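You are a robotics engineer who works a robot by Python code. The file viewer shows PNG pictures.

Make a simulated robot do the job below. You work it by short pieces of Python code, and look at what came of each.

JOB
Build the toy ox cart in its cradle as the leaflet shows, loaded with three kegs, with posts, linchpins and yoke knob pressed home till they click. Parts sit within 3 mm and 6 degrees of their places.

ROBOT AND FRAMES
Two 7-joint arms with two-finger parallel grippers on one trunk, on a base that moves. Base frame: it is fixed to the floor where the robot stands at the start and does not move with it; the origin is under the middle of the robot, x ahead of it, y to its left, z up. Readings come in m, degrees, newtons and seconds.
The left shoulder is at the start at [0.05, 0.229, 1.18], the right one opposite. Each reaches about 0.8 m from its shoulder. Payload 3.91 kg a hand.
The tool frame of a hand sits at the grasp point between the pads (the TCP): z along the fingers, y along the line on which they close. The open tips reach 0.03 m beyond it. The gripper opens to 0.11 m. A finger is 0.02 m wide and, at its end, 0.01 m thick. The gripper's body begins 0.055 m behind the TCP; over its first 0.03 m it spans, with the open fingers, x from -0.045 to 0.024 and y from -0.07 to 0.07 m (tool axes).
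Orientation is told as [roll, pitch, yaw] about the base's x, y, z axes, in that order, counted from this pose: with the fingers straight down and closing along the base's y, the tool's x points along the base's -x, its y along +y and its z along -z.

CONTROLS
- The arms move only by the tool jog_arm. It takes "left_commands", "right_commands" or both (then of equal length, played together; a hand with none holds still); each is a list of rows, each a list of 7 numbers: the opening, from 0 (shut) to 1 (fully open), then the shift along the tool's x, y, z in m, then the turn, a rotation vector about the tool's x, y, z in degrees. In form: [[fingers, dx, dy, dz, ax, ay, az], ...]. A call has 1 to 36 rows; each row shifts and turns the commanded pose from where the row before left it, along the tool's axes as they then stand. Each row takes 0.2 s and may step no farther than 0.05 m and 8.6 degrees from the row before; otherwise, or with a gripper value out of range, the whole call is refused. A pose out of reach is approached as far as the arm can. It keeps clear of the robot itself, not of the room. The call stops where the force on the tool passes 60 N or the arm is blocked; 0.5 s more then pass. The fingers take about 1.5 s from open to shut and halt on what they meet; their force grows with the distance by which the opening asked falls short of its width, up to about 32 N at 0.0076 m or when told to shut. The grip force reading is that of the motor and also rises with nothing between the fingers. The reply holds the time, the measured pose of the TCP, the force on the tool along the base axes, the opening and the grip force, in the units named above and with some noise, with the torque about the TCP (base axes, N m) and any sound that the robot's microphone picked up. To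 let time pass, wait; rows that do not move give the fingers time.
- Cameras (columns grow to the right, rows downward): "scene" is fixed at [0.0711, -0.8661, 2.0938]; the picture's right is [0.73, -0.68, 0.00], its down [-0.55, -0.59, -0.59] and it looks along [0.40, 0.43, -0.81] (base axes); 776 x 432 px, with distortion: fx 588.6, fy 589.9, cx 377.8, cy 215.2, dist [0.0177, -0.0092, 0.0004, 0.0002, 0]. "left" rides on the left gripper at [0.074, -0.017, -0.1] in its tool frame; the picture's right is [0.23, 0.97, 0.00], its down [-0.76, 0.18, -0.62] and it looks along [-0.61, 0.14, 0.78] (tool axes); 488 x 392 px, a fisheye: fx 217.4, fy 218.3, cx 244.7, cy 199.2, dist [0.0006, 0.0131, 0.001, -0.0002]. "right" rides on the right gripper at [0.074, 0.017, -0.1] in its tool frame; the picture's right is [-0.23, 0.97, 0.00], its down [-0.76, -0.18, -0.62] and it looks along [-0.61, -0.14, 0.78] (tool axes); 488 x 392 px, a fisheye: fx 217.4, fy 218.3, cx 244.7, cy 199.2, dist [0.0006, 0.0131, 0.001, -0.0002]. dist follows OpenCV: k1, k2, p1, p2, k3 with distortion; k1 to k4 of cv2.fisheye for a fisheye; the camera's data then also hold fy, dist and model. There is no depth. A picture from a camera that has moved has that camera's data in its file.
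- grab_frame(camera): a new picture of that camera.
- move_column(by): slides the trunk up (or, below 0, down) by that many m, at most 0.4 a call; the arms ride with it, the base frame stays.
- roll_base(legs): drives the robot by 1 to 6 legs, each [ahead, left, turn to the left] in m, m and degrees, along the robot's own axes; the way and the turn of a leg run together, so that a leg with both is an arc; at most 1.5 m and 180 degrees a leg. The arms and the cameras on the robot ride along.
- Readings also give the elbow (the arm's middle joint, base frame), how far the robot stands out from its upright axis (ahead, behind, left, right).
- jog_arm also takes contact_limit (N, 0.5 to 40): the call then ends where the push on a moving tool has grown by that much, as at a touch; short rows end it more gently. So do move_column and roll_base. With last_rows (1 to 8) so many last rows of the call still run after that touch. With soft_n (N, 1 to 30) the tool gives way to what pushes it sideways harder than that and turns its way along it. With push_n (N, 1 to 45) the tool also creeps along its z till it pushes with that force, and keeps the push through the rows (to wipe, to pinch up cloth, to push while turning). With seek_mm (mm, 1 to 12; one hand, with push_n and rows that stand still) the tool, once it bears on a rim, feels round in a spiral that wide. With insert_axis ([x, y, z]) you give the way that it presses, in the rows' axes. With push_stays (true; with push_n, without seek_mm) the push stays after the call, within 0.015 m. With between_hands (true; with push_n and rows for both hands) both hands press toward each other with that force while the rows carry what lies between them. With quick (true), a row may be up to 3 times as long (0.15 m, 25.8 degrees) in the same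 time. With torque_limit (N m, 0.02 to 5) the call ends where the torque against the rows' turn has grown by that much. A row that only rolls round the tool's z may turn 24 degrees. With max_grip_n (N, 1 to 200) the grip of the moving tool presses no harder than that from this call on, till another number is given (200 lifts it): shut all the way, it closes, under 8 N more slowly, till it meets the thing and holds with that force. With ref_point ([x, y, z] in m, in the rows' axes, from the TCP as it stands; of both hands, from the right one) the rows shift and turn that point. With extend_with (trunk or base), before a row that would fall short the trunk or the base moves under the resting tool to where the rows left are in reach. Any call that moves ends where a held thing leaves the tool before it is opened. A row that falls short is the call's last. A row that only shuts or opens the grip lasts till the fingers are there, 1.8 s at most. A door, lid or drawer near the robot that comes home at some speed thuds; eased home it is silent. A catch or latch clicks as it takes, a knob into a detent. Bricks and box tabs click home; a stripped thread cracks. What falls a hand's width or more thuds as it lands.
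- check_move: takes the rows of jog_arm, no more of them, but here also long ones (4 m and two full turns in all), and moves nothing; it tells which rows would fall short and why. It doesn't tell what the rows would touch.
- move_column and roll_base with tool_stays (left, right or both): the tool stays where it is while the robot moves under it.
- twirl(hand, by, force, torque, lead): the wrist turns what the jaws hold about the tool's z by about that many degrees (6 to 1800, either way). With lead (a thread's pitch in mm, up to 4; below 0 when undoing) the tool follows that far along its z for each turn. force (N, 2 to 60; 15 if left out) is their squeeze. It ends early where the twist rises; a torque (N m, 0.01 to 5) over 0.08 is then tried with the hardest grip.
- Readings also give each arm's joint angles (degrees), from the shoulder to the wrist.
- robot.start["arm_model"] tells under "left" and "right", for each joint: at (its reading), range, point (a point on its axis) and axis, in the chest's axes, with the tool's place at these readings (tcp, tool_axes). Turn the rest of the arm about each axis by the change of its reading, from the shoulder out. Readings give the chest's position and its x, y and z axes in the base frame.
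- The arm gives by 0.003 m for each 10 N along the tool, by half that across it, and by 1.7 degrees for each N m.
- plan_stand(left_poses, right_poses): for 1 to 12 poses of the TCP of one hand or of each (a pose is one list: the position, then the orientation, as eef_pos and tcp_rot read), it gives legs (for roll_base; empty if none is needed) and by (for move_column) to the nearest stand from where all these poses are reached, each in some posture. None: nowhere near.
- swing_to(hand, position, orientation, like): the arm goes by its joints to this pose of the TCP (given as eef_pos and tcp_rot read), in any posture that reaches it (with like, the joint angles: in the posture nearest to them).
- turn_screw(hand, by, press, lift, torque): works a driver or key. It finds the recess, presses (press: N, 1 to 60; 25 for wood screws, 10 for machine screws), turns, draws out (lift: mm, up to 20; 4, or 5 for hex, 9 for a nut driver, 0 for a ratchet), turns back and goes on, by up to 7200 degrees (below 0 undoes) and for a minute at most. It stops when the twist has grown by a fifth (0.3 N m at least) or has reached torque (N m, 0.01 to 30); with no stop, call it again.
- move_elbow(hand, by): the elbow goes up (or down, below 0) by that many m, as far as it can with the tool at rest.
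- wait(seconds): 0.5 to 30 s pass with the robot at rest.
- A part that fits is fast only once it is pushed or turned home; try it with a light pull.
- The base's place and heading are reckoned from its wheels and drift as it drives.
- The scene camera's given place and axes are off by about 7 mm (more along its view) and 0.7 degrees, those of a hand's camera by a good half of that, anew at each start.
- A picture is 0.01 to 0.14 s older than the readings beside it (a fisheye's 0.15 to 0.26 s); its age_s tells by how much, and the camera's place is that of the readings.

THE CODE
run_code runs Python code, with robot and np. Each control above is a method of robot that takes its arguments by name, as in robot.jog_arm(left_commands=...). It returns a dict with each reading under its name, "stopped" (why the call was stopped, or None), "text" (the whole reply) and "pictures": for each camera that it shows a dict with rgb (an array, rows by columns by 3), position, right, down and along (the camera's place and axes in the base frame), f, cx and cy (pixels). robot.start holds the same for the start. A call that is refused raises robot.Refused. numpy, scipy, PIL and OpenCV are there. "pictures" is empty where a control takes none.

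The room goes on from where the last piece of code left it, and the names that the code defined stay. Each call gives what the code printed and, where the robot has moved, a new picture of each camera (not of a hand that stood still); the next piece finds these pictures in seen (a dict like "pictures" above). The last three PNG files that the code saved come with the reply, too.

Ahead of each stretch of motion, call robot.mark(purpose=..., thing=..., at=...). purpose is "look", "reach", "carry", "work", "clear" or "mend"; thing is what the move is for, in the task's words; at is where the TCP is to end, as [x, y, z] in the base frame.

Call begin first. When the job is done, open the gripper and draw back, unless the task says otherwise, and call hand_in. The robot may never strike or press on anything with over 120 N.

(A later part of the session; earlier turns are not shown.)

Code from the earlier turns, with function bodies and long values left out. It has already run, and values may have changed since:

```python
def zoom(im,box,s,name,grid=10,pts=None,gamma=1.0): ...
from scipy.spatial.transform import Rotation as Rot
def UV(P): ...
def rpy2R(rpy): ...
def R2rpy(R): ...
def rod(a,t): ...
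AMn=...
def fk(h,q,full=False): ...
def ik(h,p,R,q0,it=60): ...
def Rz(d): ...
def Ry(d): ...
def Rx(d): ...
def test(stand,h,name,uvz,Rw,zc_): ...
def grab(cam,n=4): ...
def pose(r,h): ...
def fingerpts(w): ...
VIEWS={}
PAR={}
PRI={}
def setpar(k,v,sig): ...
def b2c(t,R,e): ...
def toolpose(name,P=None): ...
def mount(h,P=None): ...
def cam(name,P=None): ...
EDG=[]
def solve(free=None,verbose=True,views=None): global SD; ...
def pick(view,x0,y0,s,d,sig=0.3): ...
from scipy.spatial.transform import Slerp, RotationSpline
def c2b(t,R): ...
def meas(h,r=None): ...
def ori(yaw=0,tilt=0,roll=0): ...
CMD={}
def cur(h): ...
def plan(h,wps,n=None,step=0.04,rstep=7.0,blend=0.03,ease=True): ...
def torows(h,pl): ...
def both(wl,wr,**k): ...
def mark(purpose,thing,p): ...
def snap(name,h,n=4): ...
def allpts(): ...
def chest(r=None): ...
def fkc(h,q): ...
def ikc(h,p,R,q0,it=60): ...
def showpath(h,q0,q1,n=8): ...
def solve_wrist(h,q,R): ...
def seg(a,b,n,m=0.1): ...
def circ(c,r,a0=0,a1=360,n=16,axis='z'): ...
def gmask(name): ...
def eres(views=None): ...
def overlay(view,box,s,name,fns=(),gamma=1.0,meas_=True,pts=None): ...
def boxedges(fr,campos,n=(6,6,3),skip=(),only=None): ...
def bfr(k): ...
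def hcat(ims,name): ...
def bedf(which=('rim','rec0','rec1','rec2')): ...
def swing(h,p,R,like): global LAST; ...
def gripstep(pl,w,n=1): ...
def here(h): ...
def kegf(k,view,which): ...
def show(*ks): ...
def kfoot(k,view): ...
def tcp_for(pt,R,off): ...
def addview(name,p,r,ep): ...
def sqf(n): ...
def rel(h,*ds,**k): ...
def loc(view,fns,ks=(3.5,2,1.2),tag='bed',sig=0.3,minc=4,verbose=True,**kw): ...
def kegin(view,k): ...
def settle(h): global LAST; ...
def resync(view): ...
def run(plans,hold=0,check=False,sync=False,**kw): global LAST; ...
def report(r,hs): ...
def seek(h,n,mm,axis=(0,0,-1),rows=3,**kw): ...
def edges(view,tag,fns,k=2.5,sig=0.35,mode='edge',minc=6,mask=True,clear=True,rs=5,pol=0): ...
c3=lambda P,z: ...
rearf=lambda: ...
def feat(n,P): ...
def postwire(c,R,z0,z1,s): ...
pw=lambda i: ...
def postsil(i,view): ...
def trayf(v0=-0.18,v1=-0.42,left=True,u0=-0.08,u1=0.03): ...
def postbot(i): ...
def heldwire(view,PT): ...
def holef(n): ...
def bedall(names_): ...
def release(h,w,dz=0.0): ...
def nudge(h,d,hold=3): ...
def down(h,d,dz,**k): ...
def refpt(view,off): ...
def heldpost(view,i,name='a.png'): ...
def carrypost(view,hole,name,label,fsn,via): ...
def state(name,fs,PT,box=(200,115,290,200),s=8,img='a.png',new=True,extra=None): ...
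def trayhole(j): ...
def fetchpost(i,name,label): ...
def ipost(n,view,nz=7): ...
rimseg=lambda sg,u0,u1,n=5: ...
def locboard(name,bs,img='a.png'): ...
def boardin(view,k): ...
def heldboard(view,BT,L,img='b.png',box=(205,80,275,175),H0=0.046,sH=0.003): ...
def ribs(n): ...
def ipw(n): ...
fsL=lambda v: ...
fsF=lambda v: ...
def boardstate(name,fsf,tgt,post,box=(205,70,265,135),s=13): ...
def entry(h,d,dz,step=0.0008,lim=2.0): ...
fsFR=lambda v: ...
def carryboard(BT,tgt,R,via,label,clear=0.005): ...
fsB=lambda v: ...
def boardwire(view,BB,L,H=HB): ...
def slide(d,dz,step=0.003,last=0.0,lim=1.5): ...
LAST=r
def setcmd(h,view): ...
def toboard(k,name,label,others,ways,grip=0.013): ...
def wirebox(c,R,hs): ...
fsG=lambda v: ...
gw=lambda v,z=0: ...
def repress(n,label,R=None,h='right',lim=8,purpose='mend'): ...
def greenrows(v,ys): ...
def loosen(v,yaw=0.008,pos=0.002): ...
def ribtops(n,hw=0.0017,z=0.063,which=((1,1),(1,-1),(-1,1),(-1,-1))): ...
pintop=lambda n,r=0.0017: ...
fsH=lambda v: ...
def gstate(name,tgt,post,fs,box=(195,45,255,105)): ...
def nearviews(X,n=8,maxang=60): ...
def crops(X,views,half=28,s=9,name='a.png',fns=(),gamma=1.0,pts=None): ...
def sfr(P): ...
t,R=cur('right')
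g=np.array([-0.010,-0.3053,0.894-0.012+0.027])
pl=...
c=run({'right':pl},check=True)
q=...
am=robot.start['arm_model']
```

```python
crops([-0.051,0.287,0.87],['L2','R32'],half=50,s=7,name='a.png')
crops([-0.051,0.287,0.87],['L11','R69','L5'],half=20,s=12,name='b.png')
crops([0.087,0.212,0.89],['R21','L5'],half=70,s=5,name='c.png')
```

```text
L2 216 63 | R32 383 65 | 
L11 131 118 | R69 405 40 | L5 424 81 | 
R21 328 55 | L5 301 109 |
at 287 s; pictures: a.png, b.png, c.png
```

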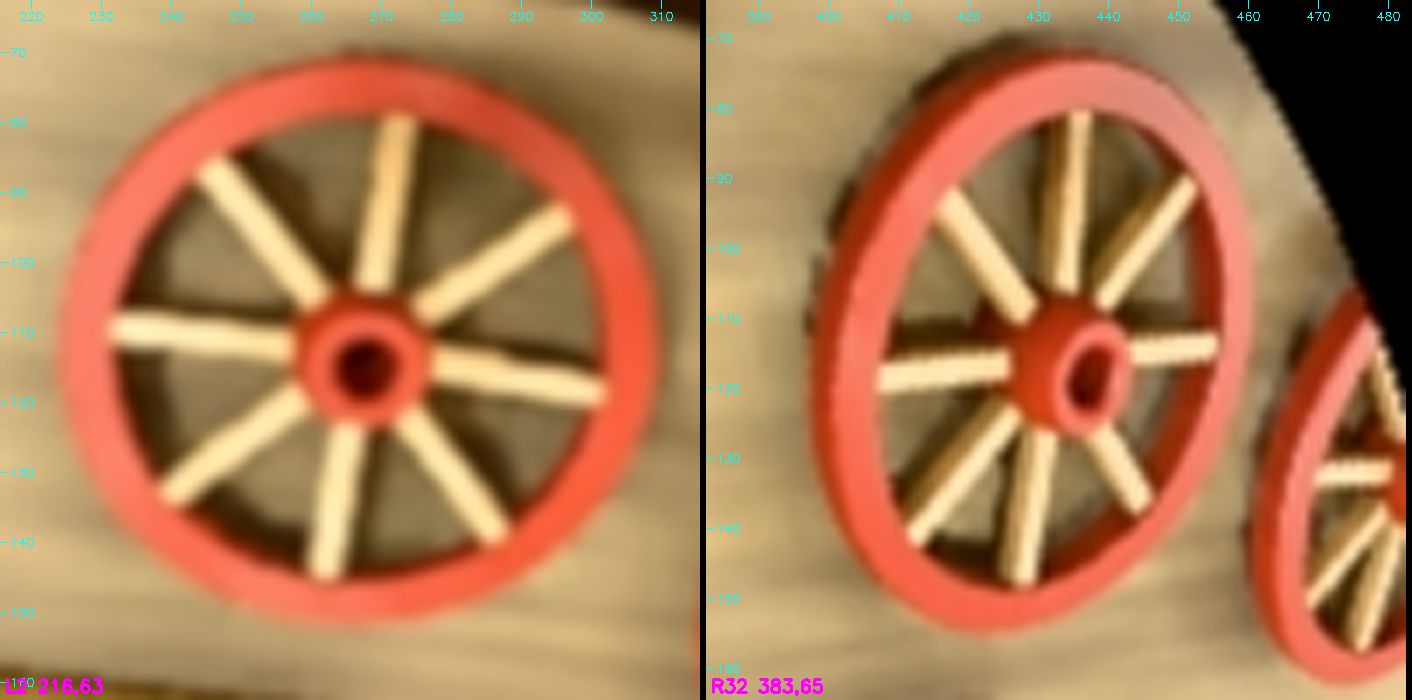

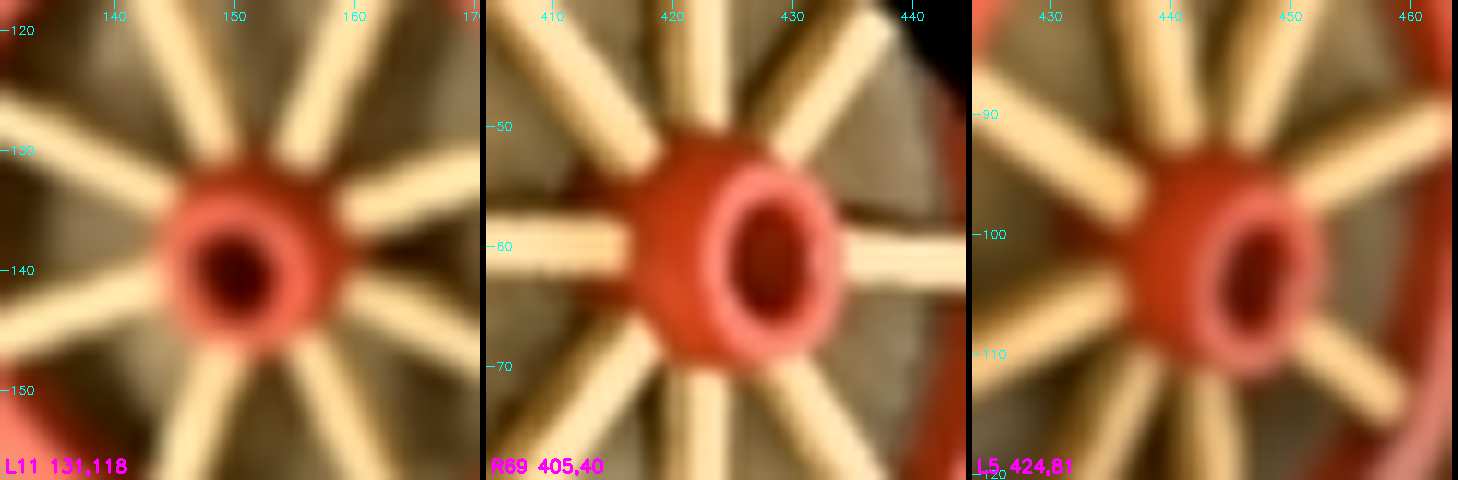

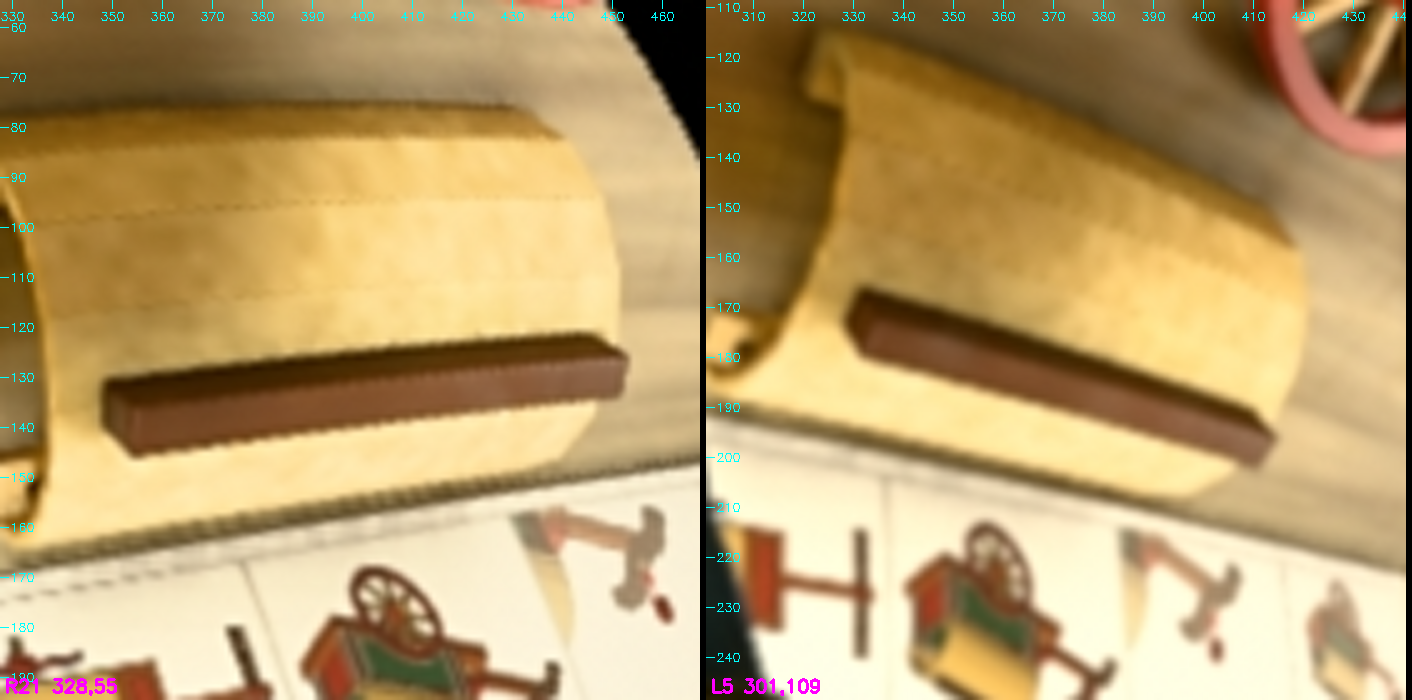

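```python
setpar('wh1',[-0.051,0.287],0.005); setpar('wh2',[-0.017,0.430],0.005)
# rim outer r, rim inner r, rim top z, hub top z, hub top r, hole r
setpar('wdim',[0.056,0.046,0.865,0.878,0.0112,0.006],[0.004,0.004,0.004,0.004,0.002,0.002])
def wheelf(k,v):
    cp=cam(v)['position']; c=PAR[k]; a=np.degrees(np.arctan2(c[1]-cp[1],c[0]-cp[0]))
    W=lambda P,i:P['wdim'][i]
    return [lambda P:circ(np.r_[P[k],W(P,2)],W(P,0),a-85,a+85,14), lambda P:circ(np.r_[P[k],W(P,2)],W(P,1),a+95,a+265,16),
            lambda P:circ(np.r_[P[k],W(P,3)],W(P,4),a-85,a+85,8), lambda P:circ(np.r_[P[k],W(P,3)],W(P,5),0,360,12)]
wv={'wh1':['L2','L11','R32','R69','L5','R62'],'wh2':['L2','L11']}
for kk in (3,2,1.3):
    for k,vs in wv.items():
        for v in vs: edges(v,k,wheelf(k,v),k=kk,sig=0.5,minc=10)
    solve(free=['wh1','wh2','wdim'],views=wv['wh1'],verbose=kk==1.3)
def wheelwire(c,R=np.eye(3),z0=0.855):
    W=PAR['wdim']; cc=lambda r,z:(circ([0,0,z-z0],r,-5,365,40))@R.T+np.array(c)
    return [cc(W[0],W[2]),cc(W[1],W[2]),cc(W[0],z0),cc(W[4],W[3]),cc(W[5],W[3]),cc(0.013,0.863)]
crops([-0.051,0.287,0.87],['L2','R32'],half=50,s=7,name='a.png',fns=wheelwire(np.r_[PAR['wh1'],0.855]))
crops([-0.051,0.287,0.87],['L11','R69','L5'],half=20,s=12,name='b.png',fns=wheelwire(np.r_[PAR['wh1'],0.855]))
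```

```text
cost 205.3 n 554
wh1 [-0.0502  0.2878] sd [0.1 0.1]
wh2 [-0.0179  0.4301] sd [0.2 0.2]
wdim [0.0523 0.0476 0.867  0.8751 0.0117 0.006 ] sd [0.6 0.1 0.3 0.2 0.2 0.1]
L2 216 63 | R32 383 65 | 
L11 131 118 | R69 405 40 | L5 424 81 |
at 287 s; pictures: a.png, b.png
```

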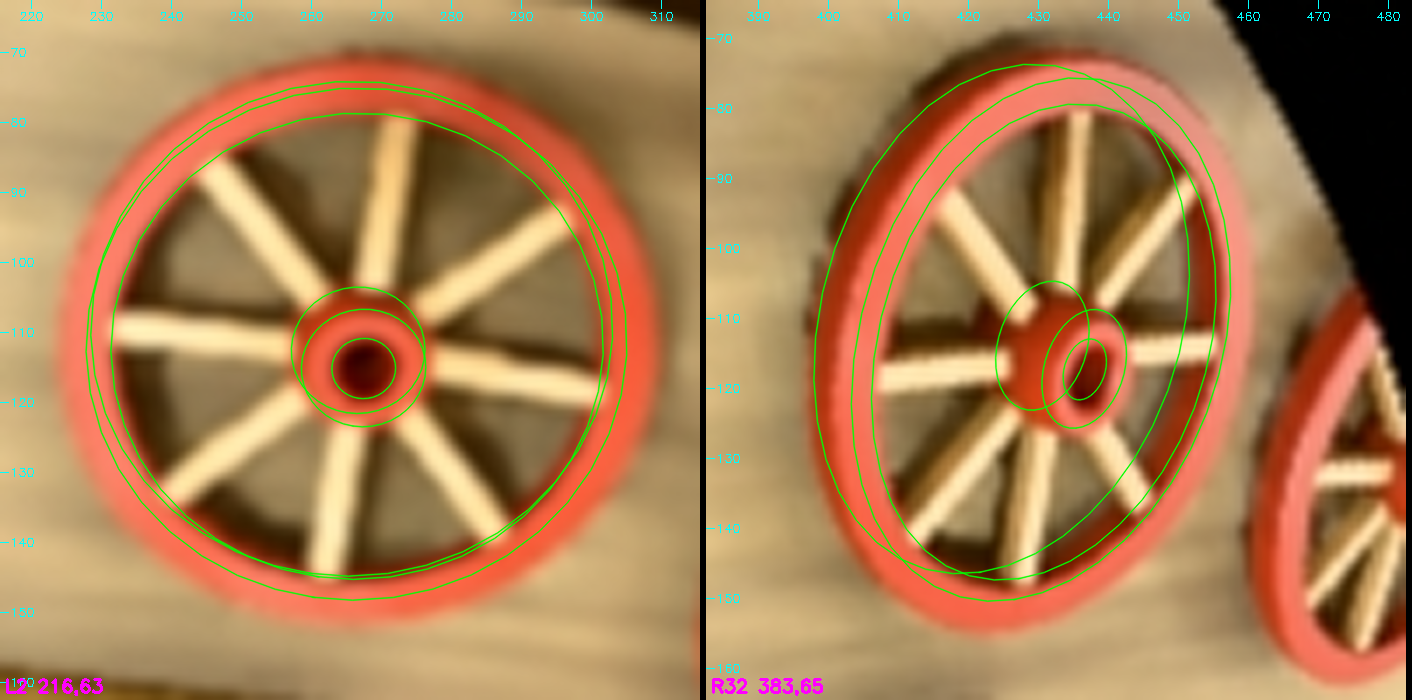

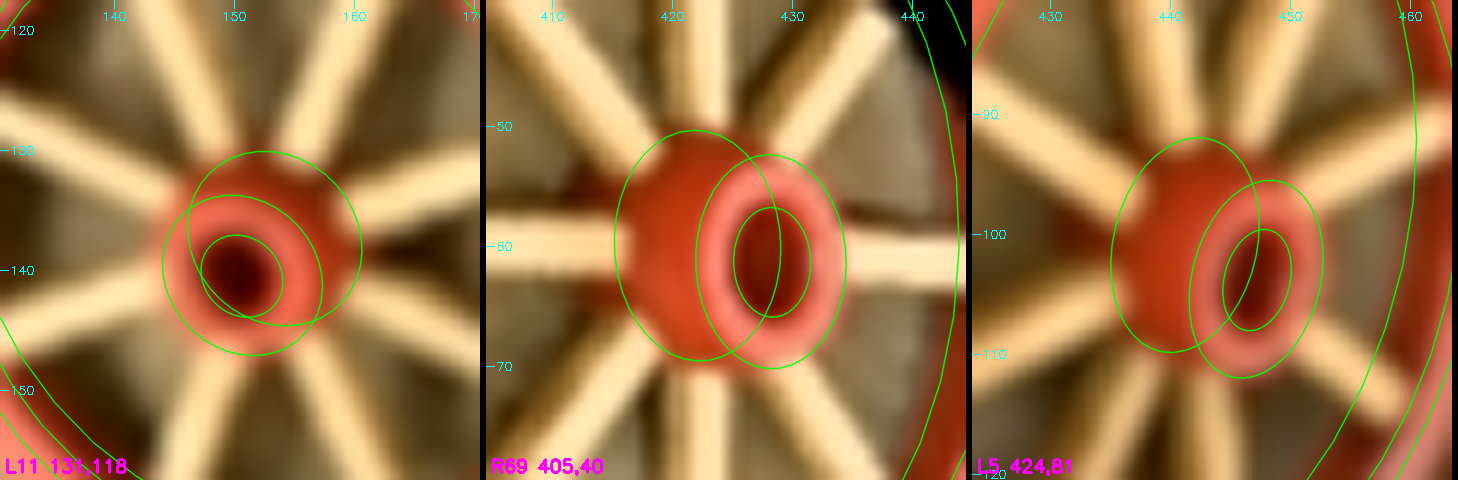

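```python
setpar('wdim',[0.058,0.0476,0.866,0.8751,0.0117,0.006],[0.004,0.004,0.004,0.004,0.002,0.002])
for kk in (2,1.3):
    for k,vs in wv.items():
        for v in vs: edges(v,k,wheelf(k,v),k=kk,sig=0.5,minc=10)
    solve(free=['wh1','wh2','wdim'],views=wv['wh1'],verbose=kk==1.3)
def ikp(h,p,R,q0,CH,it=25):
    cp,cR=CH; p=cR.T@(np.array(p)-cp); R=cR.T@R
    q=np.array(q0,float); rg=AMn[h]['rg']
    for k in range(it):
        pc,Rc,P,A=fk(h,q,True)
        e=np.r_[p-pc,0.2*Rot.from_matrix(R@Rc.T).as_rotvec()]
        if np.abs(e).max()<2e-5: break
        J=np.r_[np.cross(A,pc-P).T,0.2*A.T]
        dq=J.T@np.linalg.solve(J@J.T+1e-5*np.eye(6),e)
        bad=((q<=rg[:,0]+1.01)&(dq<0))|((q>=rg[:,1]-1.01)&(dq>0))
        if bad.any():
            J[:,bad]=0; dq=J.T@np.linalg.solve(J@J.T+1e-5*np.eye(6),e)
        dq*=min(1,0.1/np.abs(dq).max()); q=np.clip(q+np.degrees(dq),rg[:,0]+1,rg[:,1]-1)
    pc,Rc,P,A=fk(h,q,True)
    return q,np.linalg.norm(p-pc)+0.2*Rot.from_matrix(R@Rc.T).magnitude(),cp+P@cR.T
def follow(h,q,wps,CH,n=10,show_=True):
    cp,cR=CH; p,R=fk(h,q); p=cp+cR@p; R=cR@R; out=[]
    for w in wps:
        sl=Slerp([0,1],Rot.from_matrix([R,w[1]]))
        for a in np.linspace(0,1,n+1)[1:]:
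            pp=p+(np.array(w[0])-p)*a; RR=sl([a])[0].as_matrix(); q,err,P=ikp(h,pp,RR,q,CH); out.append((pp,RR,q,err,P))
        p,R=np.array(w[0]),w[1]
        if show_: print(np.round(p,3),np.round(q),'maxerr %.4f'%max(o[3] for o in out[-n:]),'elbow',np.round(P[3],2),'wrist',np.round(P[5],2))
    return out
CH=chest()
o=follow('right',[82,54,-90,64,-92,82,-58],[((0.2634,-0.2736,1.027),ori(-90)),((0.16,-0.15,1.10),ori(-50)),((-0.001,0.04,1.105),ori(0)),((-0.001,0.04,1.078),ori(0)),((-0.002,0.04,1.018),ori(0)),((0.066,0.04,1.043),ori(0)),((-0.067,0.04,1.045),ori(0)),((-0.068,-0.04,1.043),ori(0))],CH)
```

```text
cost 226.3 n 634
wh1 [-0.0501  0.2875] sd [0.1 0.1]
wh2 [-0.0183  0.4295] sd [0.2 0.2]
wdim [0.0577 0.0476 0.8675 0.8756 0.0117 0.0059] sd [0.2 0.1 0.3 0.2 0.2 0.1]
[ 0.263 -0.274  1.027] [ 93.  54. -87.  65. -90.  95. -58.] maxerr 0.0000 elbow [-0.   -0.41  1.19] wrist [ 0.26 -0.27  1.22]
[ 0.16 -0.15  1.1 ] [100.  50. -83.  90. -84. 104. -68.] maxerr 0.0000 elbow [ 0.01 -0.4   1.22] wrist [ 0.16 -0.15  1.29]
[-0.001  0.04   1.105] [100.  22. -80. 101. -78. 101. -79.] maxerr 0.0000 elbow [ 0.04 -0.25  1.23] wrist [-0.    0.04  1.3 ]
[-0.001  0.04   1.078] [ 97.  23. -82. 102. -81.  99. -79.] maxerr 0.0000 elbow [ 0.04 -0.25  1.22] wrist [-0.    0.04  1.27]
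[-0.002  0.04   1.018] [ 92.  24. -87. 105. -87.  94. -78.] maxerr 0.0000 elbow [ 0.04 -0.26  1.19] wrist [-0.    0.04  1.21]
[0.066 0.04  1.043] [ 94.  24. -85.  91. -86.  96. -91.] maxerr 0.0000 elbow [ 0.04 -0.26  1.2 ] wrist [0.07 0.04 1.23]
[-0.067  0.04   1.045] [ 95.  21. -84. 114. -83.  95. -66.] maxerr 0.0000 elbow [ 0.04 -0.24  1.21] wrist [-0.07  0.04  1.24]
[-0.068 -0.04   1.043] [ 94.  36. -83. 128. -81.  96. -66.] maxerr 0.0000 elbow [ 0.03 -0.32  1.2 ] wrist [-0.07 -0.04  1.23]
at 287 s; pictures: none, as the robot has not moved
```

```python
def sdbox(P,lo,hi):
    lo=np.array(lo);hi=np.array(hi); d=np.maximum(lo-P,P-hi); return np.linalg.norm(np.maximum(d,0),axis=-1)+np.minimum(d.max(-1),0)
OBST={'cartlow':([-0.095,-0.055,0.85],[0.12,0.055,1.02]),'canopy':([-0.078,-0.03,1.0],[0.078,0.03,1.045]),'ridge':([-0.07,-0.006,1.0],[0.07,0.006,1.056]),
      'table':([-0.136,-0.46,0.8],[0.6,1.2,0.855]),'tray':([-0.095,-0.435,0.85],[0.35,-0.1695,0.8672]),'leaflet':([0.135,0.13,0.85],[0.3,0.5,1.12])}
def gridbox(lo,hi,n):
    return np.array(np.meshgrid(*[np.linspace(a,b,k) for a,b,k in zip(lo,hi,n)])).reshape(3,-1).T
def handpts(h):
    s=1 if h=='right' else -1
    return {'body':(gridbox([-0.045,-0.07,-0.085],[0.024,0.07,-0.055],(4,8,2)),0.0),'cam':(np.array([[0.074,0.017*s,-0.1],[0.08,0.017*s,-0.115]]),0.028),
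            'wrist':(seg([-0.005,0,-0.11],[0,0,-0.19],4,0),0.05)}
def clear(h,o,obst=None):
    pp,RR,q,err,P=o; obst=obst or OBST
    parts={k:(pp+x@RR.T,r) for k,(x,r) in handpts(h).items()}
    parts['fore']=(seg(P[3],P[5],8,0),0.05); parts['upper']=(seg(P[1],P[3],6,0),0.06)
    return min((float(sdbox(X,*b).min()-r),k,n) for k,(X,r) in parts.items() for n,b in obst.items())
def sim(h,q,wps,CH,obst=None,n=8):
    for w in wps:
        o=follow(h,q,[w],CH,n=n,show_=False); q=o[-1][2]; cl=min(clear(h,x,obst) for x in o); P=o[-1][4]
        print('%-10s'%(w[2] if len(w)>2 else ''),np.round(w[0],3),np.round(q).astype(int),'err %.3f'%max(x[3] for x in o),'clr %.3f %s/%s'%cl,'elb',np.round(P[3],2),'J2max %d'%max(x[2][1] for x in o))
    return q
def CHat(head,du=0,dv=0,dz=0): return (np.array([-0.3985+du,-0.0642+dv,1.1785+dz]),Rz(head))
OB0={k:v for k,v in OBST.items() if k not in('canopy','ridge')}; OB0['cartlow']=([-0.095,-0.055,0.85],[0.08,0.055,1.008])
CH0=CHat(0)
q0=np.array(LAST['right_joint angles']); p0,R0c=fk('right',q0); 
al=30; A=np.array
q=sim('right',q0,[((0.0,-0.2,1.06),ori(-50),'turned'),((-0.01,-0.305,0.97),ori(-90)),((-0.01,-0.305,0.909),ori(-90),'seat'),((0.02,-0.3,1.0),ori(-90)),((0.104,-0.1,1.04),ori(-90)),((0.104,0,1.04),ori(-90)),((0.104,0,0.98),ori(-90),'seatplace'),((0.104,0,1.06),ori(-90)),((0.0,-0.22,1.12),ori(-45),'park')],CH0,OB0)
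for psi in (50,20):
    print('psi',psi)
    Rp=ori(psi,al); hub=A([-0.05,0.2875,0.866]); off=A([0.008,0,0.027]); tp=hub-Rp@off
    Rq=ori(-90,-(90-al)); tq=A([0,-0.072,0.9135])-Rq@off
    q1=sim('right',q,[((-0.14,-0.05,1.14),ori(0,15)),((-0.12,0.15,1.06),Rp),(tp+[0,0,0.06],Rp),(tp,Rp,'wheel'),(tp+[0,0,0.08],Rp),((-0.13,0.15,1.1),ori(psi-30,15)),((-0.14,-0.05,1.14),ori(-45,-15)),((-0.05,-0.17,1.05),Rq),(tq+[0,-0.05,0],Rq),(tq,Rq,'wheelplace')],CH0)
```

```text
turned     [ 0.   -0.2   1.06] [ 95  40 -82 114 -82  99 -56] err 0.000 clr 0.094 body/cartlow elb [-0.1  -0.48  1.2 ] J2max 40
           [-0.01  -0.305  0.97 ] [ 85  61 -88 120 -93  89 -30] err 0.000 clr 0.134 cam/cartlow elb [-0.18 -0.55  1.16] J2max 60
seat       [-0.01  -0.305  0.909] [  79   60  -92  118 -101   82  -31] err 0.000 clr 0.097 body/tray elb [-0.18 -0.55  1.14] J2max 60
           [ 0.02 -0.3   1.  ] [ 89  56 -86 113 -90  93 -33] err 0.000 clr 0.108 body/tray elb [-0.16 -0.54  1.18] J2max 59
           [ 0.104 -0.1    1.04 ] [ 93  16 -85  79 -88  96 -26] err 0.000 clr 0.089 body/cartlow elb [-0.05 -0.36  1.2 ] J2max 51
           [0.104 0.    1.04 ] [ 94  -2 -86  63 -88  95 -25] err 0.000 clr 0.033 cam/leaflet elb [-0.04 -0.26  1.2 ] J2max 13
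seatplace  [0.104 0.    0.98 ] [ 88  -2 -89  64 -92  90 -25] err 0.000 clr 0.024 cam/leaflet elb [-0.04 -0.26  1.17] J2max -1
           [0.104 0.    1.06 ] [ 96  -2 -85  62 -87  97 -25] err 0.000 clr 0.024 cam/leaflet elb [-0.04 -0.26  1.21] J2max -1
park       [ 0.   -0.22  1.12] [ 98  42 -74 111 -77 107 -63] err 0.000 clr 0.073 cam/leaflet elb [-0.11 -0.49  1.22] J2max 41
psi 50
           [-0.14 -0.05  1.14] [108   8 -72 123 -77 104 -62] err 0.000 clr 0.136 body/ridge elb [-0.06 -0.32  1.28] J2max 38
           [-0.12  0.15  1.06] [  99  -14  -87  104 -109   78 -109] err 0.000 clr 0.066 body/canopy elb [-0.06 -0.2   1.23] J2max 4
           [-0.054  0.282  0.953] [  79  -22  -93   72 -123   67 -122] err 0.106 clr 0.009 fore/ridge elb [-0.07 -0.16  1.12] J2max -16
wheel      [-0.054  0.282  0.893] [  65  -22  -92   66 -135   70 -126] err 0.145 clr -0.047 fore/canopy elb [-0.09 -0.16  1.06] J2max -22
           [-0.054  0.282  0.973] [  72  -22  -86   70 -130   76 -125] err 0.143 clr -0.044 fore/canopy elb [-0.08 -0.16  1.1 ] J2max -22
           [-0.13  0.15  1.1 ] [124 -22 -92  87 -72  77 -92] err 0.005 clr 0.016 fore/ridge elb [-0.12 -0.16  1.33] J2max -22
           [-0.14 -0.05  1.14] [123  21 -92 117 -48  74 -42] err 0.000 clr 0.115 body/ridge elb [-0.1  -0.39  1.34] J2max 20
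           [-0.05 -0.17  1.05] [  92   70 -100  128  -46   38  -58] err 0.000 clr 0.125 body/canopy elb [-0.22 -0.58  1.18] J2max 69
           [ 0.    -0.149  0.92 ] [  74   56 -101  109  -43   31  -78] err 0.000 clr 0.041 body/tray elb [-0.17 -0.54  1.12] J2max 68
wheelplace [ 0.    -0.099  0.92 ] [  76   48 -104  109  -47   25  -71] err 0.000 clr 0.041 body/tray elb [-0.13 -0.51  1.12] J2max 55
psi 20
           [-0.14 -0.05  1.14] [108   8 -72 123 -77 104 -62] err 0.000 clr 0.136 body/ridge elb [-0.06 -0.32  1.28] J2max 38
           [-0.12  0.15  1.06] [ 106  -22  -89   97 -105   88  -78] err 0.011 clr 0.089 body/canopy elb [-0.08 -0.16  1.26] J2max 3
           [-0.056  0.285  0.953] [  82  -22  -93   75 -123   85  -85] err 0.190 clr 0.025 fore/ridge elb [-0.07 -0.16  1.14] J2max -22
wheel      [-0.056  0.285  0.893] [  64  -22  -91   70 -141   87  -92] err 0.197 clr -0.035 fore/canopy elb [-0.1  -0.16  1.06] J2max -22
           [-0.056  0.285  0.973] [  71  -22  -86   72 -136   90  -93] err 0.198 clr -0.031 fore/canopy elb [-0.08 -0.16  1.09] J2max -22
           [-0.13  0.15  1.1 ] [122 -22 -91  83 -74  83 -61] err 0.047 clr 0.015 fore/ridge elb [-0.11 -0.16  1.33] J2max -22
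           [-0.14 -0.05  1.14] [115  21 -84 117 -54  80 -37] err 0.000 clr 0.118 body/ridge elb [-0.08 -0.38  1.3 ] J2max 20
           [-0.05 -0.17  1.05] [ 81  70 -87 128 -51  41 -54] err 0.000 clr 0.125 body/canopy elb [-0.23 -0.58  1.16] J2max 70
           [ 0.    -0.149  0.92 ] [ 65  57 -91 109 -51  35 -73] err 0.000 clr 0.041 body/tray elb [-0.18 -0.54  1.1 ] J2max 68
wheelplace [ 0.    -0.099  0.92 ] [ 69  49 -95 109 -57  29 -64] err 0.000 clr 0.041 body/tray elb [-0.15 -0.51  1.1 ] J2max 55
at 287 s; pictures: none, as the robot has not moved
```

```python
CH=chest()
q=sim('right',q0,[((-0.067,-0.04,1.06),ori(0)),((0.0,-0.14,1.04),ori(-40)),((0.0,-0.25,0.99),ori(-80)),((-0.01,-0.305,0.96),ori(-90)),((-0.01,-0.305,0.909),ori(-90),'seat'),((-0.01,-0.305,0.95),ori(-90)),((0.06,-0.22,1.0),ori(-90)),((0.104,-0.1,1.03),ori(-90)),((0.104,0,1.03),ori(-90)),((0.104,0,0.98),ori(-90),'seatplace'),((0.104,0,1.06),ori(-90)),((0.05,-0.2,1.12),ori(-45),'park')],CH,OB0)
for dz in (0,0.08):
  for psi,al in ((55,30),(30,30)):
    print('psi',psi,'dz',dz)
    CH1=CHat(20.7,dz=dz)
    Rp=ori(psi,al); hub=A([-0.05,0.2875,0.866]); off=A([0.008,0,0.027]); tp=hub-Rp@off
    q1=sim('right',q,[((0.05,-0.2,1.12+dz),ori(-45)),((-0.08,0.02,1.16),ori(10,15)),((-0.1,0.2,1.06),Rp),(tp+[0,0,0.06],Rp),(tp,Rp,'wheel')],CH1)
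```

```text
[-0.067 -0.04   1.06 ] [ 95  35 -80 127 -79  98 -67] err 0.000 clr 0.086 body/cartlow elb [ 0.03 -0.32  1.2 ] J2max 35
           [ 0.   -0.14  1.04] [ 92  59 -82 129 -82  97 -49] err 0.000 clr 0.088 body/cartlow elb [-0.02 -0.44  1.19] J2max 59
           [ 0.   -0.25  0.99] [ 86  84 -86 135 -90  91 -28] err 0.000 clr 0.087 body/cartlow elb [-0.11 -0.53  1.18] J2max 83
           [-0.01  -0.305  0.96 ] [ 83  96 -90 136 -95  84 -29] err 0.000 clr 0.120 cam/cartlow elb [-0.17 -0.56  1.18] J2max 96
seat       [-0.01  -0.305  0.909] [  77   94  -96  134 -103   76  -28] err 0.000 clr 0.097 body/tray elb [-0.16 -0.55  1.18] J2max 96
           [-0.01  -0.305  0.95 ] [ 81  96 -91 136 -96  83 -29] err 0.000 clr 0.102 body/tray elb [-0.17 -0.56  1.18] J2max 95
           [ 0.06 -0.22  1.  ] [ 88  73 -85 121 -89  93 -21] err 0.000 clr 0.101 cam/cartlow elb [-0.06 -0.49  1.18] J2max 92
           [ 0.104 -0.1    1.03 ] [ 91  48 -84 103 -87  96 -14] err 0.000 clr 0.080 body/cartlow elb [ 0.01 -0.38  1.19] J2max 69
           [0.104 0.    1.03 ] [ 92  30 -85  90 -88  96  -9] err 0.000 clr 0.030 cam/leaflet elb [ 0.04 -0.29  1.19] J2max 45
seatplace  [0.104 0.    0.98 ] [ 87  30 -88  91 -92  91  -9] err 0.000 clr 0.024 cam/leaflet elb [ 0.04 -0.29  1.17] J2max 30
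           [0.104 0.    1.06 ] [ 95  30 -84  89 -86  99  -9] err 0.000 clr 0.024 cam/leaflet elb [ 0.04 -0.29  1.2 ] J2max 30
park       [ 0.05 -0.2   1.12] [ 99  66 -74 117 -75 109 -60] err 0.000 clr 0.069 cam/leaflet elb [-0.04 -0.47  1.21] J2max 65
psi 55 dz 0
           [ 0.05 -0.2   1.12] [ 99  66 -74 117 -75 109 -60] err 0.000 clr 0.166 body/canopy elb [-0.04 -0.47  1.21] J2max 65
           [-0.08  0.02  1.16] [108  19 -73 118 -78 107 -69] err 0.000 clr 0.138 body/ridge elb [ 0.02 -0.24  1.28] J2max 61
           [-0.1   0.2   1.06] [  97   -1  -87  105 -111   82 -106] err 0.000 clr 0.088 body/canopy elb [ 0.01 -0.13  1.22] J2max 16
           [-0.054  0.282  0.953] [  86  -11  -97   79 -119   68 -117] err 0.000 clr 0.039 fore/ridge elb [-0.02 -0.08  1.16] J2max -1
wheel      [-0.054  0.282  0.893] [  80  -12 -102   75 -124   62 -115] err 0.000 clr -0.001 fore/ridge elb [-0.03 -0.08  1.12] J2max -11
psi 30 dz 0
           [ 0.05 -0.2   1.12] [ 99  66 -74 117 -75 109 -60] err 0.000 clr 0.166 body/canopy elb [-0.04 -0.47  1.21] J2max 65
           [-0.08  0.02  1.16] [108  19 -73 118 -78 107 -69] err 0.000 clr 0.138 body/ridge elb [ 0.02 -0.24  1.28] J2max 61
           [-0.1   0.2   1.06] [ 102   -8  -90   99 -108   91  -81] err 0.000 clr 0.093 body/canopy elb [-0.01 -0.1   1.24] J2max 15
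           [-0.056  0.284  0.953] [  90  -20 -102   72 -117   76  -92] err 0.000 clr 0.057 fore/ridge elb [-0.05 -0.04  1.17] J2max -9
wheel      [-0.056  0.284  0.893] [  84  -21 -107   68 -121   71  -90] err 0.000 clr 0.021 fore/ridge elb [-0.06 -0.04  1.14] J2max -19
psi 55 dz 0.08
           [ 0.05 -0.2   1.2 ] [ 99  66 -74 117 -75 109 -60] err 0.000 clr 0.234 body/canopy elb [-0.04 -0.47  1.29] J2max 65
           [-0.08  0.02  1.16] [ 99  20 -80 125 -89 102 -65] err 0.000 clr 0.157 body/ridge elb [ 0.03 -0.24  1.31] J2max 61
           [-0.1   0.2   1.06] [  90   -1  -96  105 -121   76 -102] err 0.000 clr 0.088 body/canopy elb [ 0.01 -0.13  1.26] J2max 16
           [-0.054  0.282  0.953] [  79  -13 -104   74 -126   60 -115] err 0.000 clr 0.062 fore/ridge elb [-0.03 -0.08  1.19] J2max -2
wheel      [-0.054  0.282  0.893] [  72  -15 -109   67 -130   55 -114] err 0.000 clr 0.024 fore/ridge elb [-0.04 -0.07  1.16] J2max -13
psi 30 dz 0.08
           [ 0.05 -0.2   1.2 ] [ 99  66 -74 117 -75 109 -60] err 0.000 clr 0.234 body/canopy elb [-0.04 -0.47  1.29] J2max 65
           [-0.08  0.02  1.16] [ 99  20 -80 125 -89 102 -65] err 0.000 clr 0.157 body/ridge elb [ 0.03 -0.24  1.31] J2max 61
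           [-0.1   0.2   1.06] [  93   -9  -98  100 -118   87  -78] err 0.000 clr 0.093 body/canopy elb [-0.01 -0.09  1.27] J2max 16
           [-0.056  0.284  0.953] [  80  -22 -108   66 -124   71  -90] err 0.000 clr 0.078 fore/ridge elb [-0.06 -0.04  1.2 ] J2max -10
wheel      [-0.056  0.284  0.893] [  67  -22 -105   58 -136   69  -94] err 0.000 clr 0.025 fore/ridge elb [-0.08 -0.04  1.15] J2max -21
at 287 s; pictures: none, as the robot has not moved
```

```python
t,R=cur('right')
g=np.array([-0.010,-0.3053,0.894-0.012+0.027])
pl=plan('right',[(t+[0,0,0.028],R,0.0),((-0.02,-0.14,1.045),ori(-40),0.025),((-0.005,-0.27,0.985),ori(-85),0.034),(g+[0,0,0.04],ori(-90),0.034),(g,ori(-90),0.034)],blend=0.02)
q=np.array(LAST['right_joint angles'])
for p,R_,_ in pl: q,err,P=ikp('right',p,R_,q,chest())
print(np.round(q))
c=run({'right':pl},check=True); assert 'every row' in c['text']
mark('reach','seat',g); run({'right':pl},hold=3,max_grip_n=200)
snap('R78','right')
def locbox(name,fr,tag,n=(4,8,3),extra=(),ks=(4,2.5,1.5),**kw):
    for kk in ks:
        edges(name,tag,boxedges(fr,cam(name)['position'],n,**kw)+list(extra),k=kk,sig=0.4,minc=10); solve(free=['view_'+name],views=[name],verbose=False)
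    eres([name]); print('view corr',np.round(PAR['view_'+name][:3]*1000,1),'tool',np.round(toolpose(name)[0],4),R2rpy(toolpose(name)[1]))
PRI['view_R78']=(np.zeros(6),np.array([0.002,0.002,0.001,0.0017,0.0017,0.004]))
locbox('R78',sfr,'seat')
overlay('R78',(170,90,320,240),7,'a.png',wirebox(*sfr(PAR)))
e=toolpose('R78')[0]-g; print(e*1000)
```

```text
[  77.   94.  -96.  134. -103.   76.  -28.]
18 rows: every row is in reach
right t=291.4 pos [-0.0098 -0.3044 0.9089] meas-cmd [0.2 0.9 -0.1] [-0.10 -0.00 0.25] F [-0.1 0.3 -0.1] T [0.00 0.00 0.00] w 0.0339 gf 0.1 q [73 94 -91 134 -102 76 -28]
R78 seat 41 med 0.36 | 
view corr [0.3 0.1 0.5] tool [-0.0088 -0.3036  0.9086] [  0.0668  -0.0097 -89.3513]
[ 1.1971  1.6717 -0.3936]
at 291 s; pictures: scene, right, a.png
```

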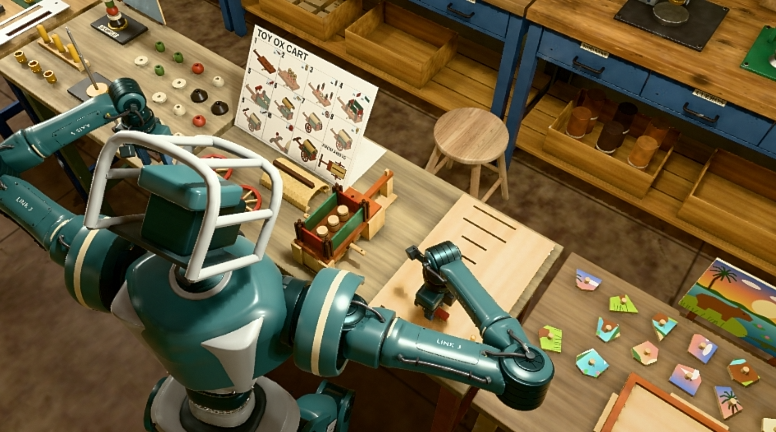

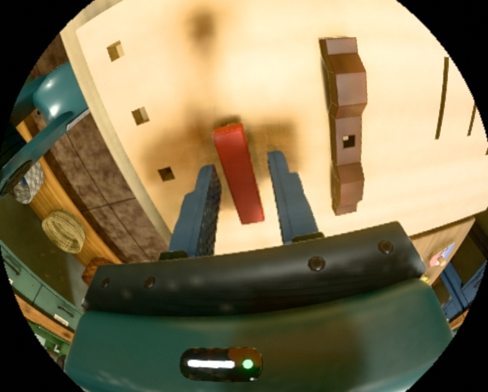

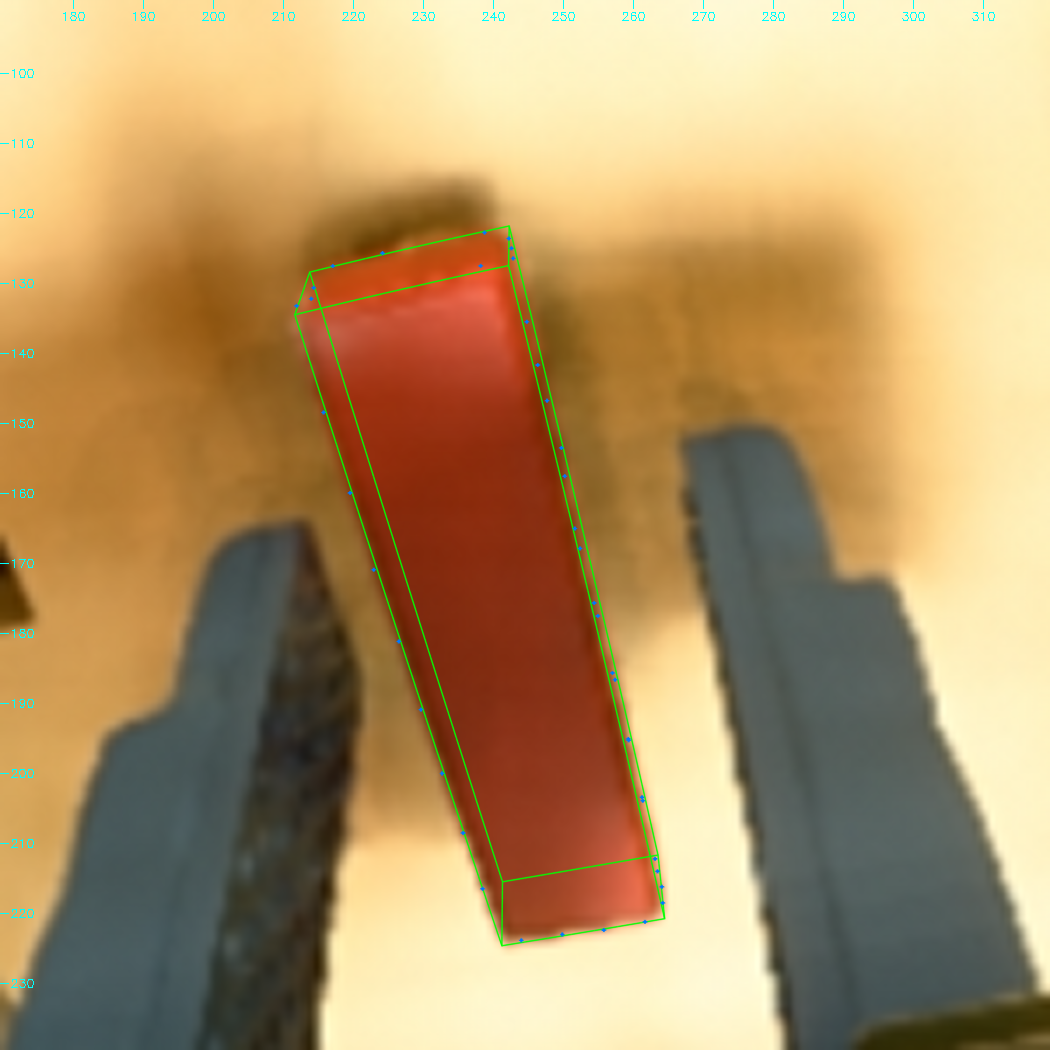

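```python
resync('R78'); t,R=cur('right'); t=t-e*[0.7,0.5,0]
run({'right':[(t,R,0.024/0.11),(t,R,0.0)]},hold=2,max_grip_n=25)
snap('R79','right')
# object pose in tool frame
def inhand(name,view,init,fnsf,sig=(0.002,0.002,0.002,0.02,0.02,0.02),ks=(4,2.5,1.5),minc=10,mask=True):
    """PAR[name]=[t(3),rotvec(3)] of the object in the tool frame; fnsf(frame_fn) gives edge features"""
    setpar(name,init,sig)
    def frame(P):
        t,R=toolpose(view,P); x=P[name]; return t+R@x[:3],R@Rot.from_rotvec(x[3:]).as_matrix()
    for kk in ks:
        edges(view,name,fnsf(frame),k=kk,sig=0.4,minc=minc,mask=mask); solve(free=[name],views=[view],verbose=False)
    eres([view]); print(name,np.round(PAR[name][:3]*1000,1),np.round(np.degrees(PAR[name][3:]),2),'sd',np.round(SD[name][:3]*1000,1),np.round(np.degrees(SD[name][3:]),2))
    EDG_keep=[x for x in EDG if x[0]==view and x[5]==name]
    return frame
def seatbox(frame):
    # object frame: origin top centre, axes = tool axes (x along the bar, z down)
    def fr(P):
        t,R=frame(P); w,l,th=P['sdim']; return t+R@[0,0,th/2],R,np.array([l,w,th])/2
    return fr
t78,R78=toolpose('R79'); o=R78.T@(np.r_[PAR['seat'][:3]]-t78); print(o)
fr=inhand('h_seat','R79',[o[0],0,0.0143,0,0,0],lambda f:boxedges(seatbox(f),cam('R79')['position'],(9,4,0)),sig=(0.003,0.0005,0.0007,0.02,0.01,0.02))
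overlay('R79',(170,90,320,240),7,'a.png',wirebox(*seatbox(fr)(PAR)));
```

```text
right t=292.7 pos [-0.0110 -0.3061 0.9092] meas-cmd [-1.4 -1.7 0.6] [-0.10 -0.00 0.25] F [0.0 0.1 0.3] T [-0.01 -0.01 0.01] w 0.0171 gf 22.4 q [73 94 -91 134 -102 76 -28]
[0.     0.0006 0.014 ]
R79 h_seat 16 med 0.16 | 
h_seat [-0.2 -0.  14.4] [ 0.48 -0.08 -0.37] sd [0.2 0.1 0.4] [0.89 0.41 0.27]
at 293 s; pictures: scene, right, a.png
```

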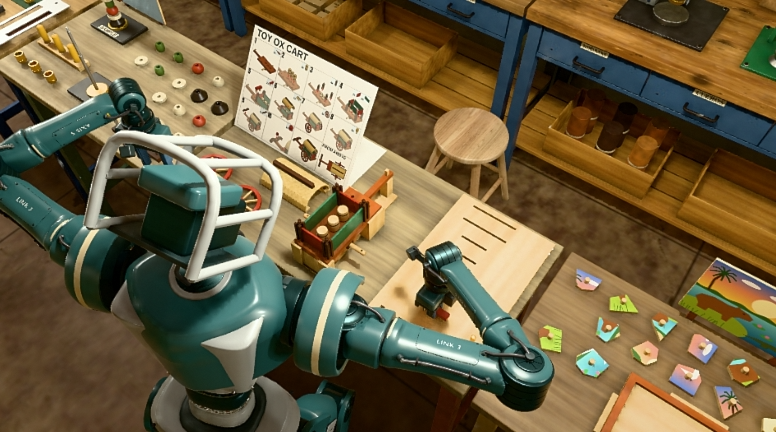

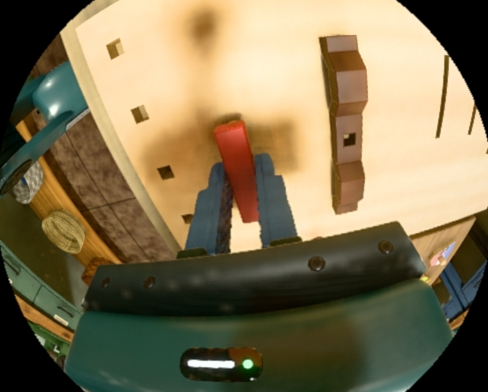

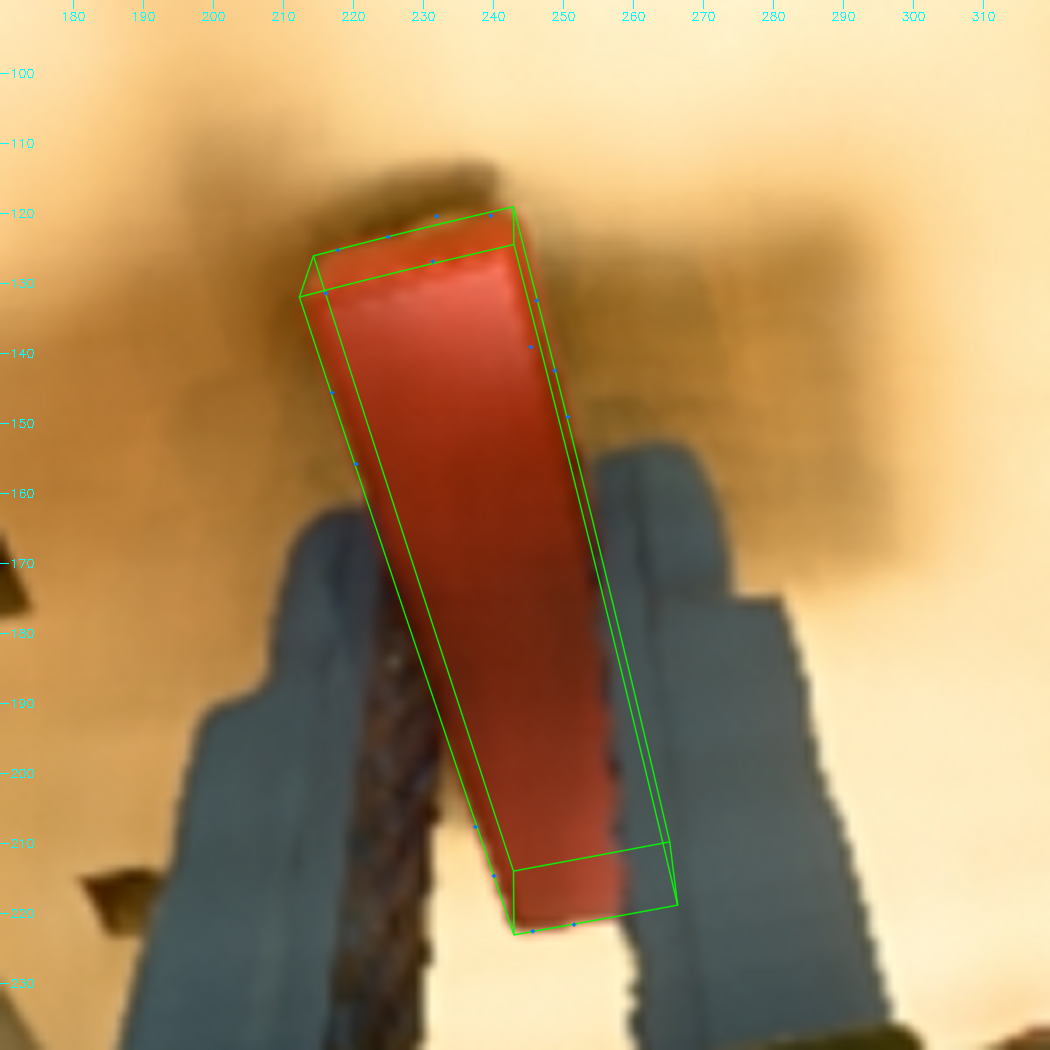

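```python
setcmd('right','R79'); CMD['right']=(CMD['right'][0],c2b(np.zeros(3),ori(-90))[1])
t,R=cur('right'); ST=PAR['h_seat'][:3].copy()
tp=np.array([0.1038,0.0002,0.999])
pl=plan('right',[(t+[0,0,0.06],),((0.07,-0.21,1.015),),((0.112,-0.10,1.048),),((0.108,0.0,1.046),),(tp+[0,0,0.015],),(tp,)],blend=0.02)
c=run({'right':pl},check=True); assert 'every row' in c['text']
mark('carry','seat',tp-[0,0,0.02]); run({'right':pl},hold=4)
snap('R80','right')
zoom(VIEWS['R80']['p'],(90,20,390,260),4.5,'a.png',20,gamma=0.7);
```

```text
14 rows: every row is in reach
right t=296.4 pos [0.1039 0.0003 0.9995] meas-cmd [0.1 0.1 0.5] [-0.10 -0.00 0.25] F [0.1 0.4 -0.2] T [-0.01 -0.04 0.02] w 0.0171 gf 22.7 q [88 31 -85 91 -91 94 -9]
at 296 s; pictures: scene, right, a.png
```

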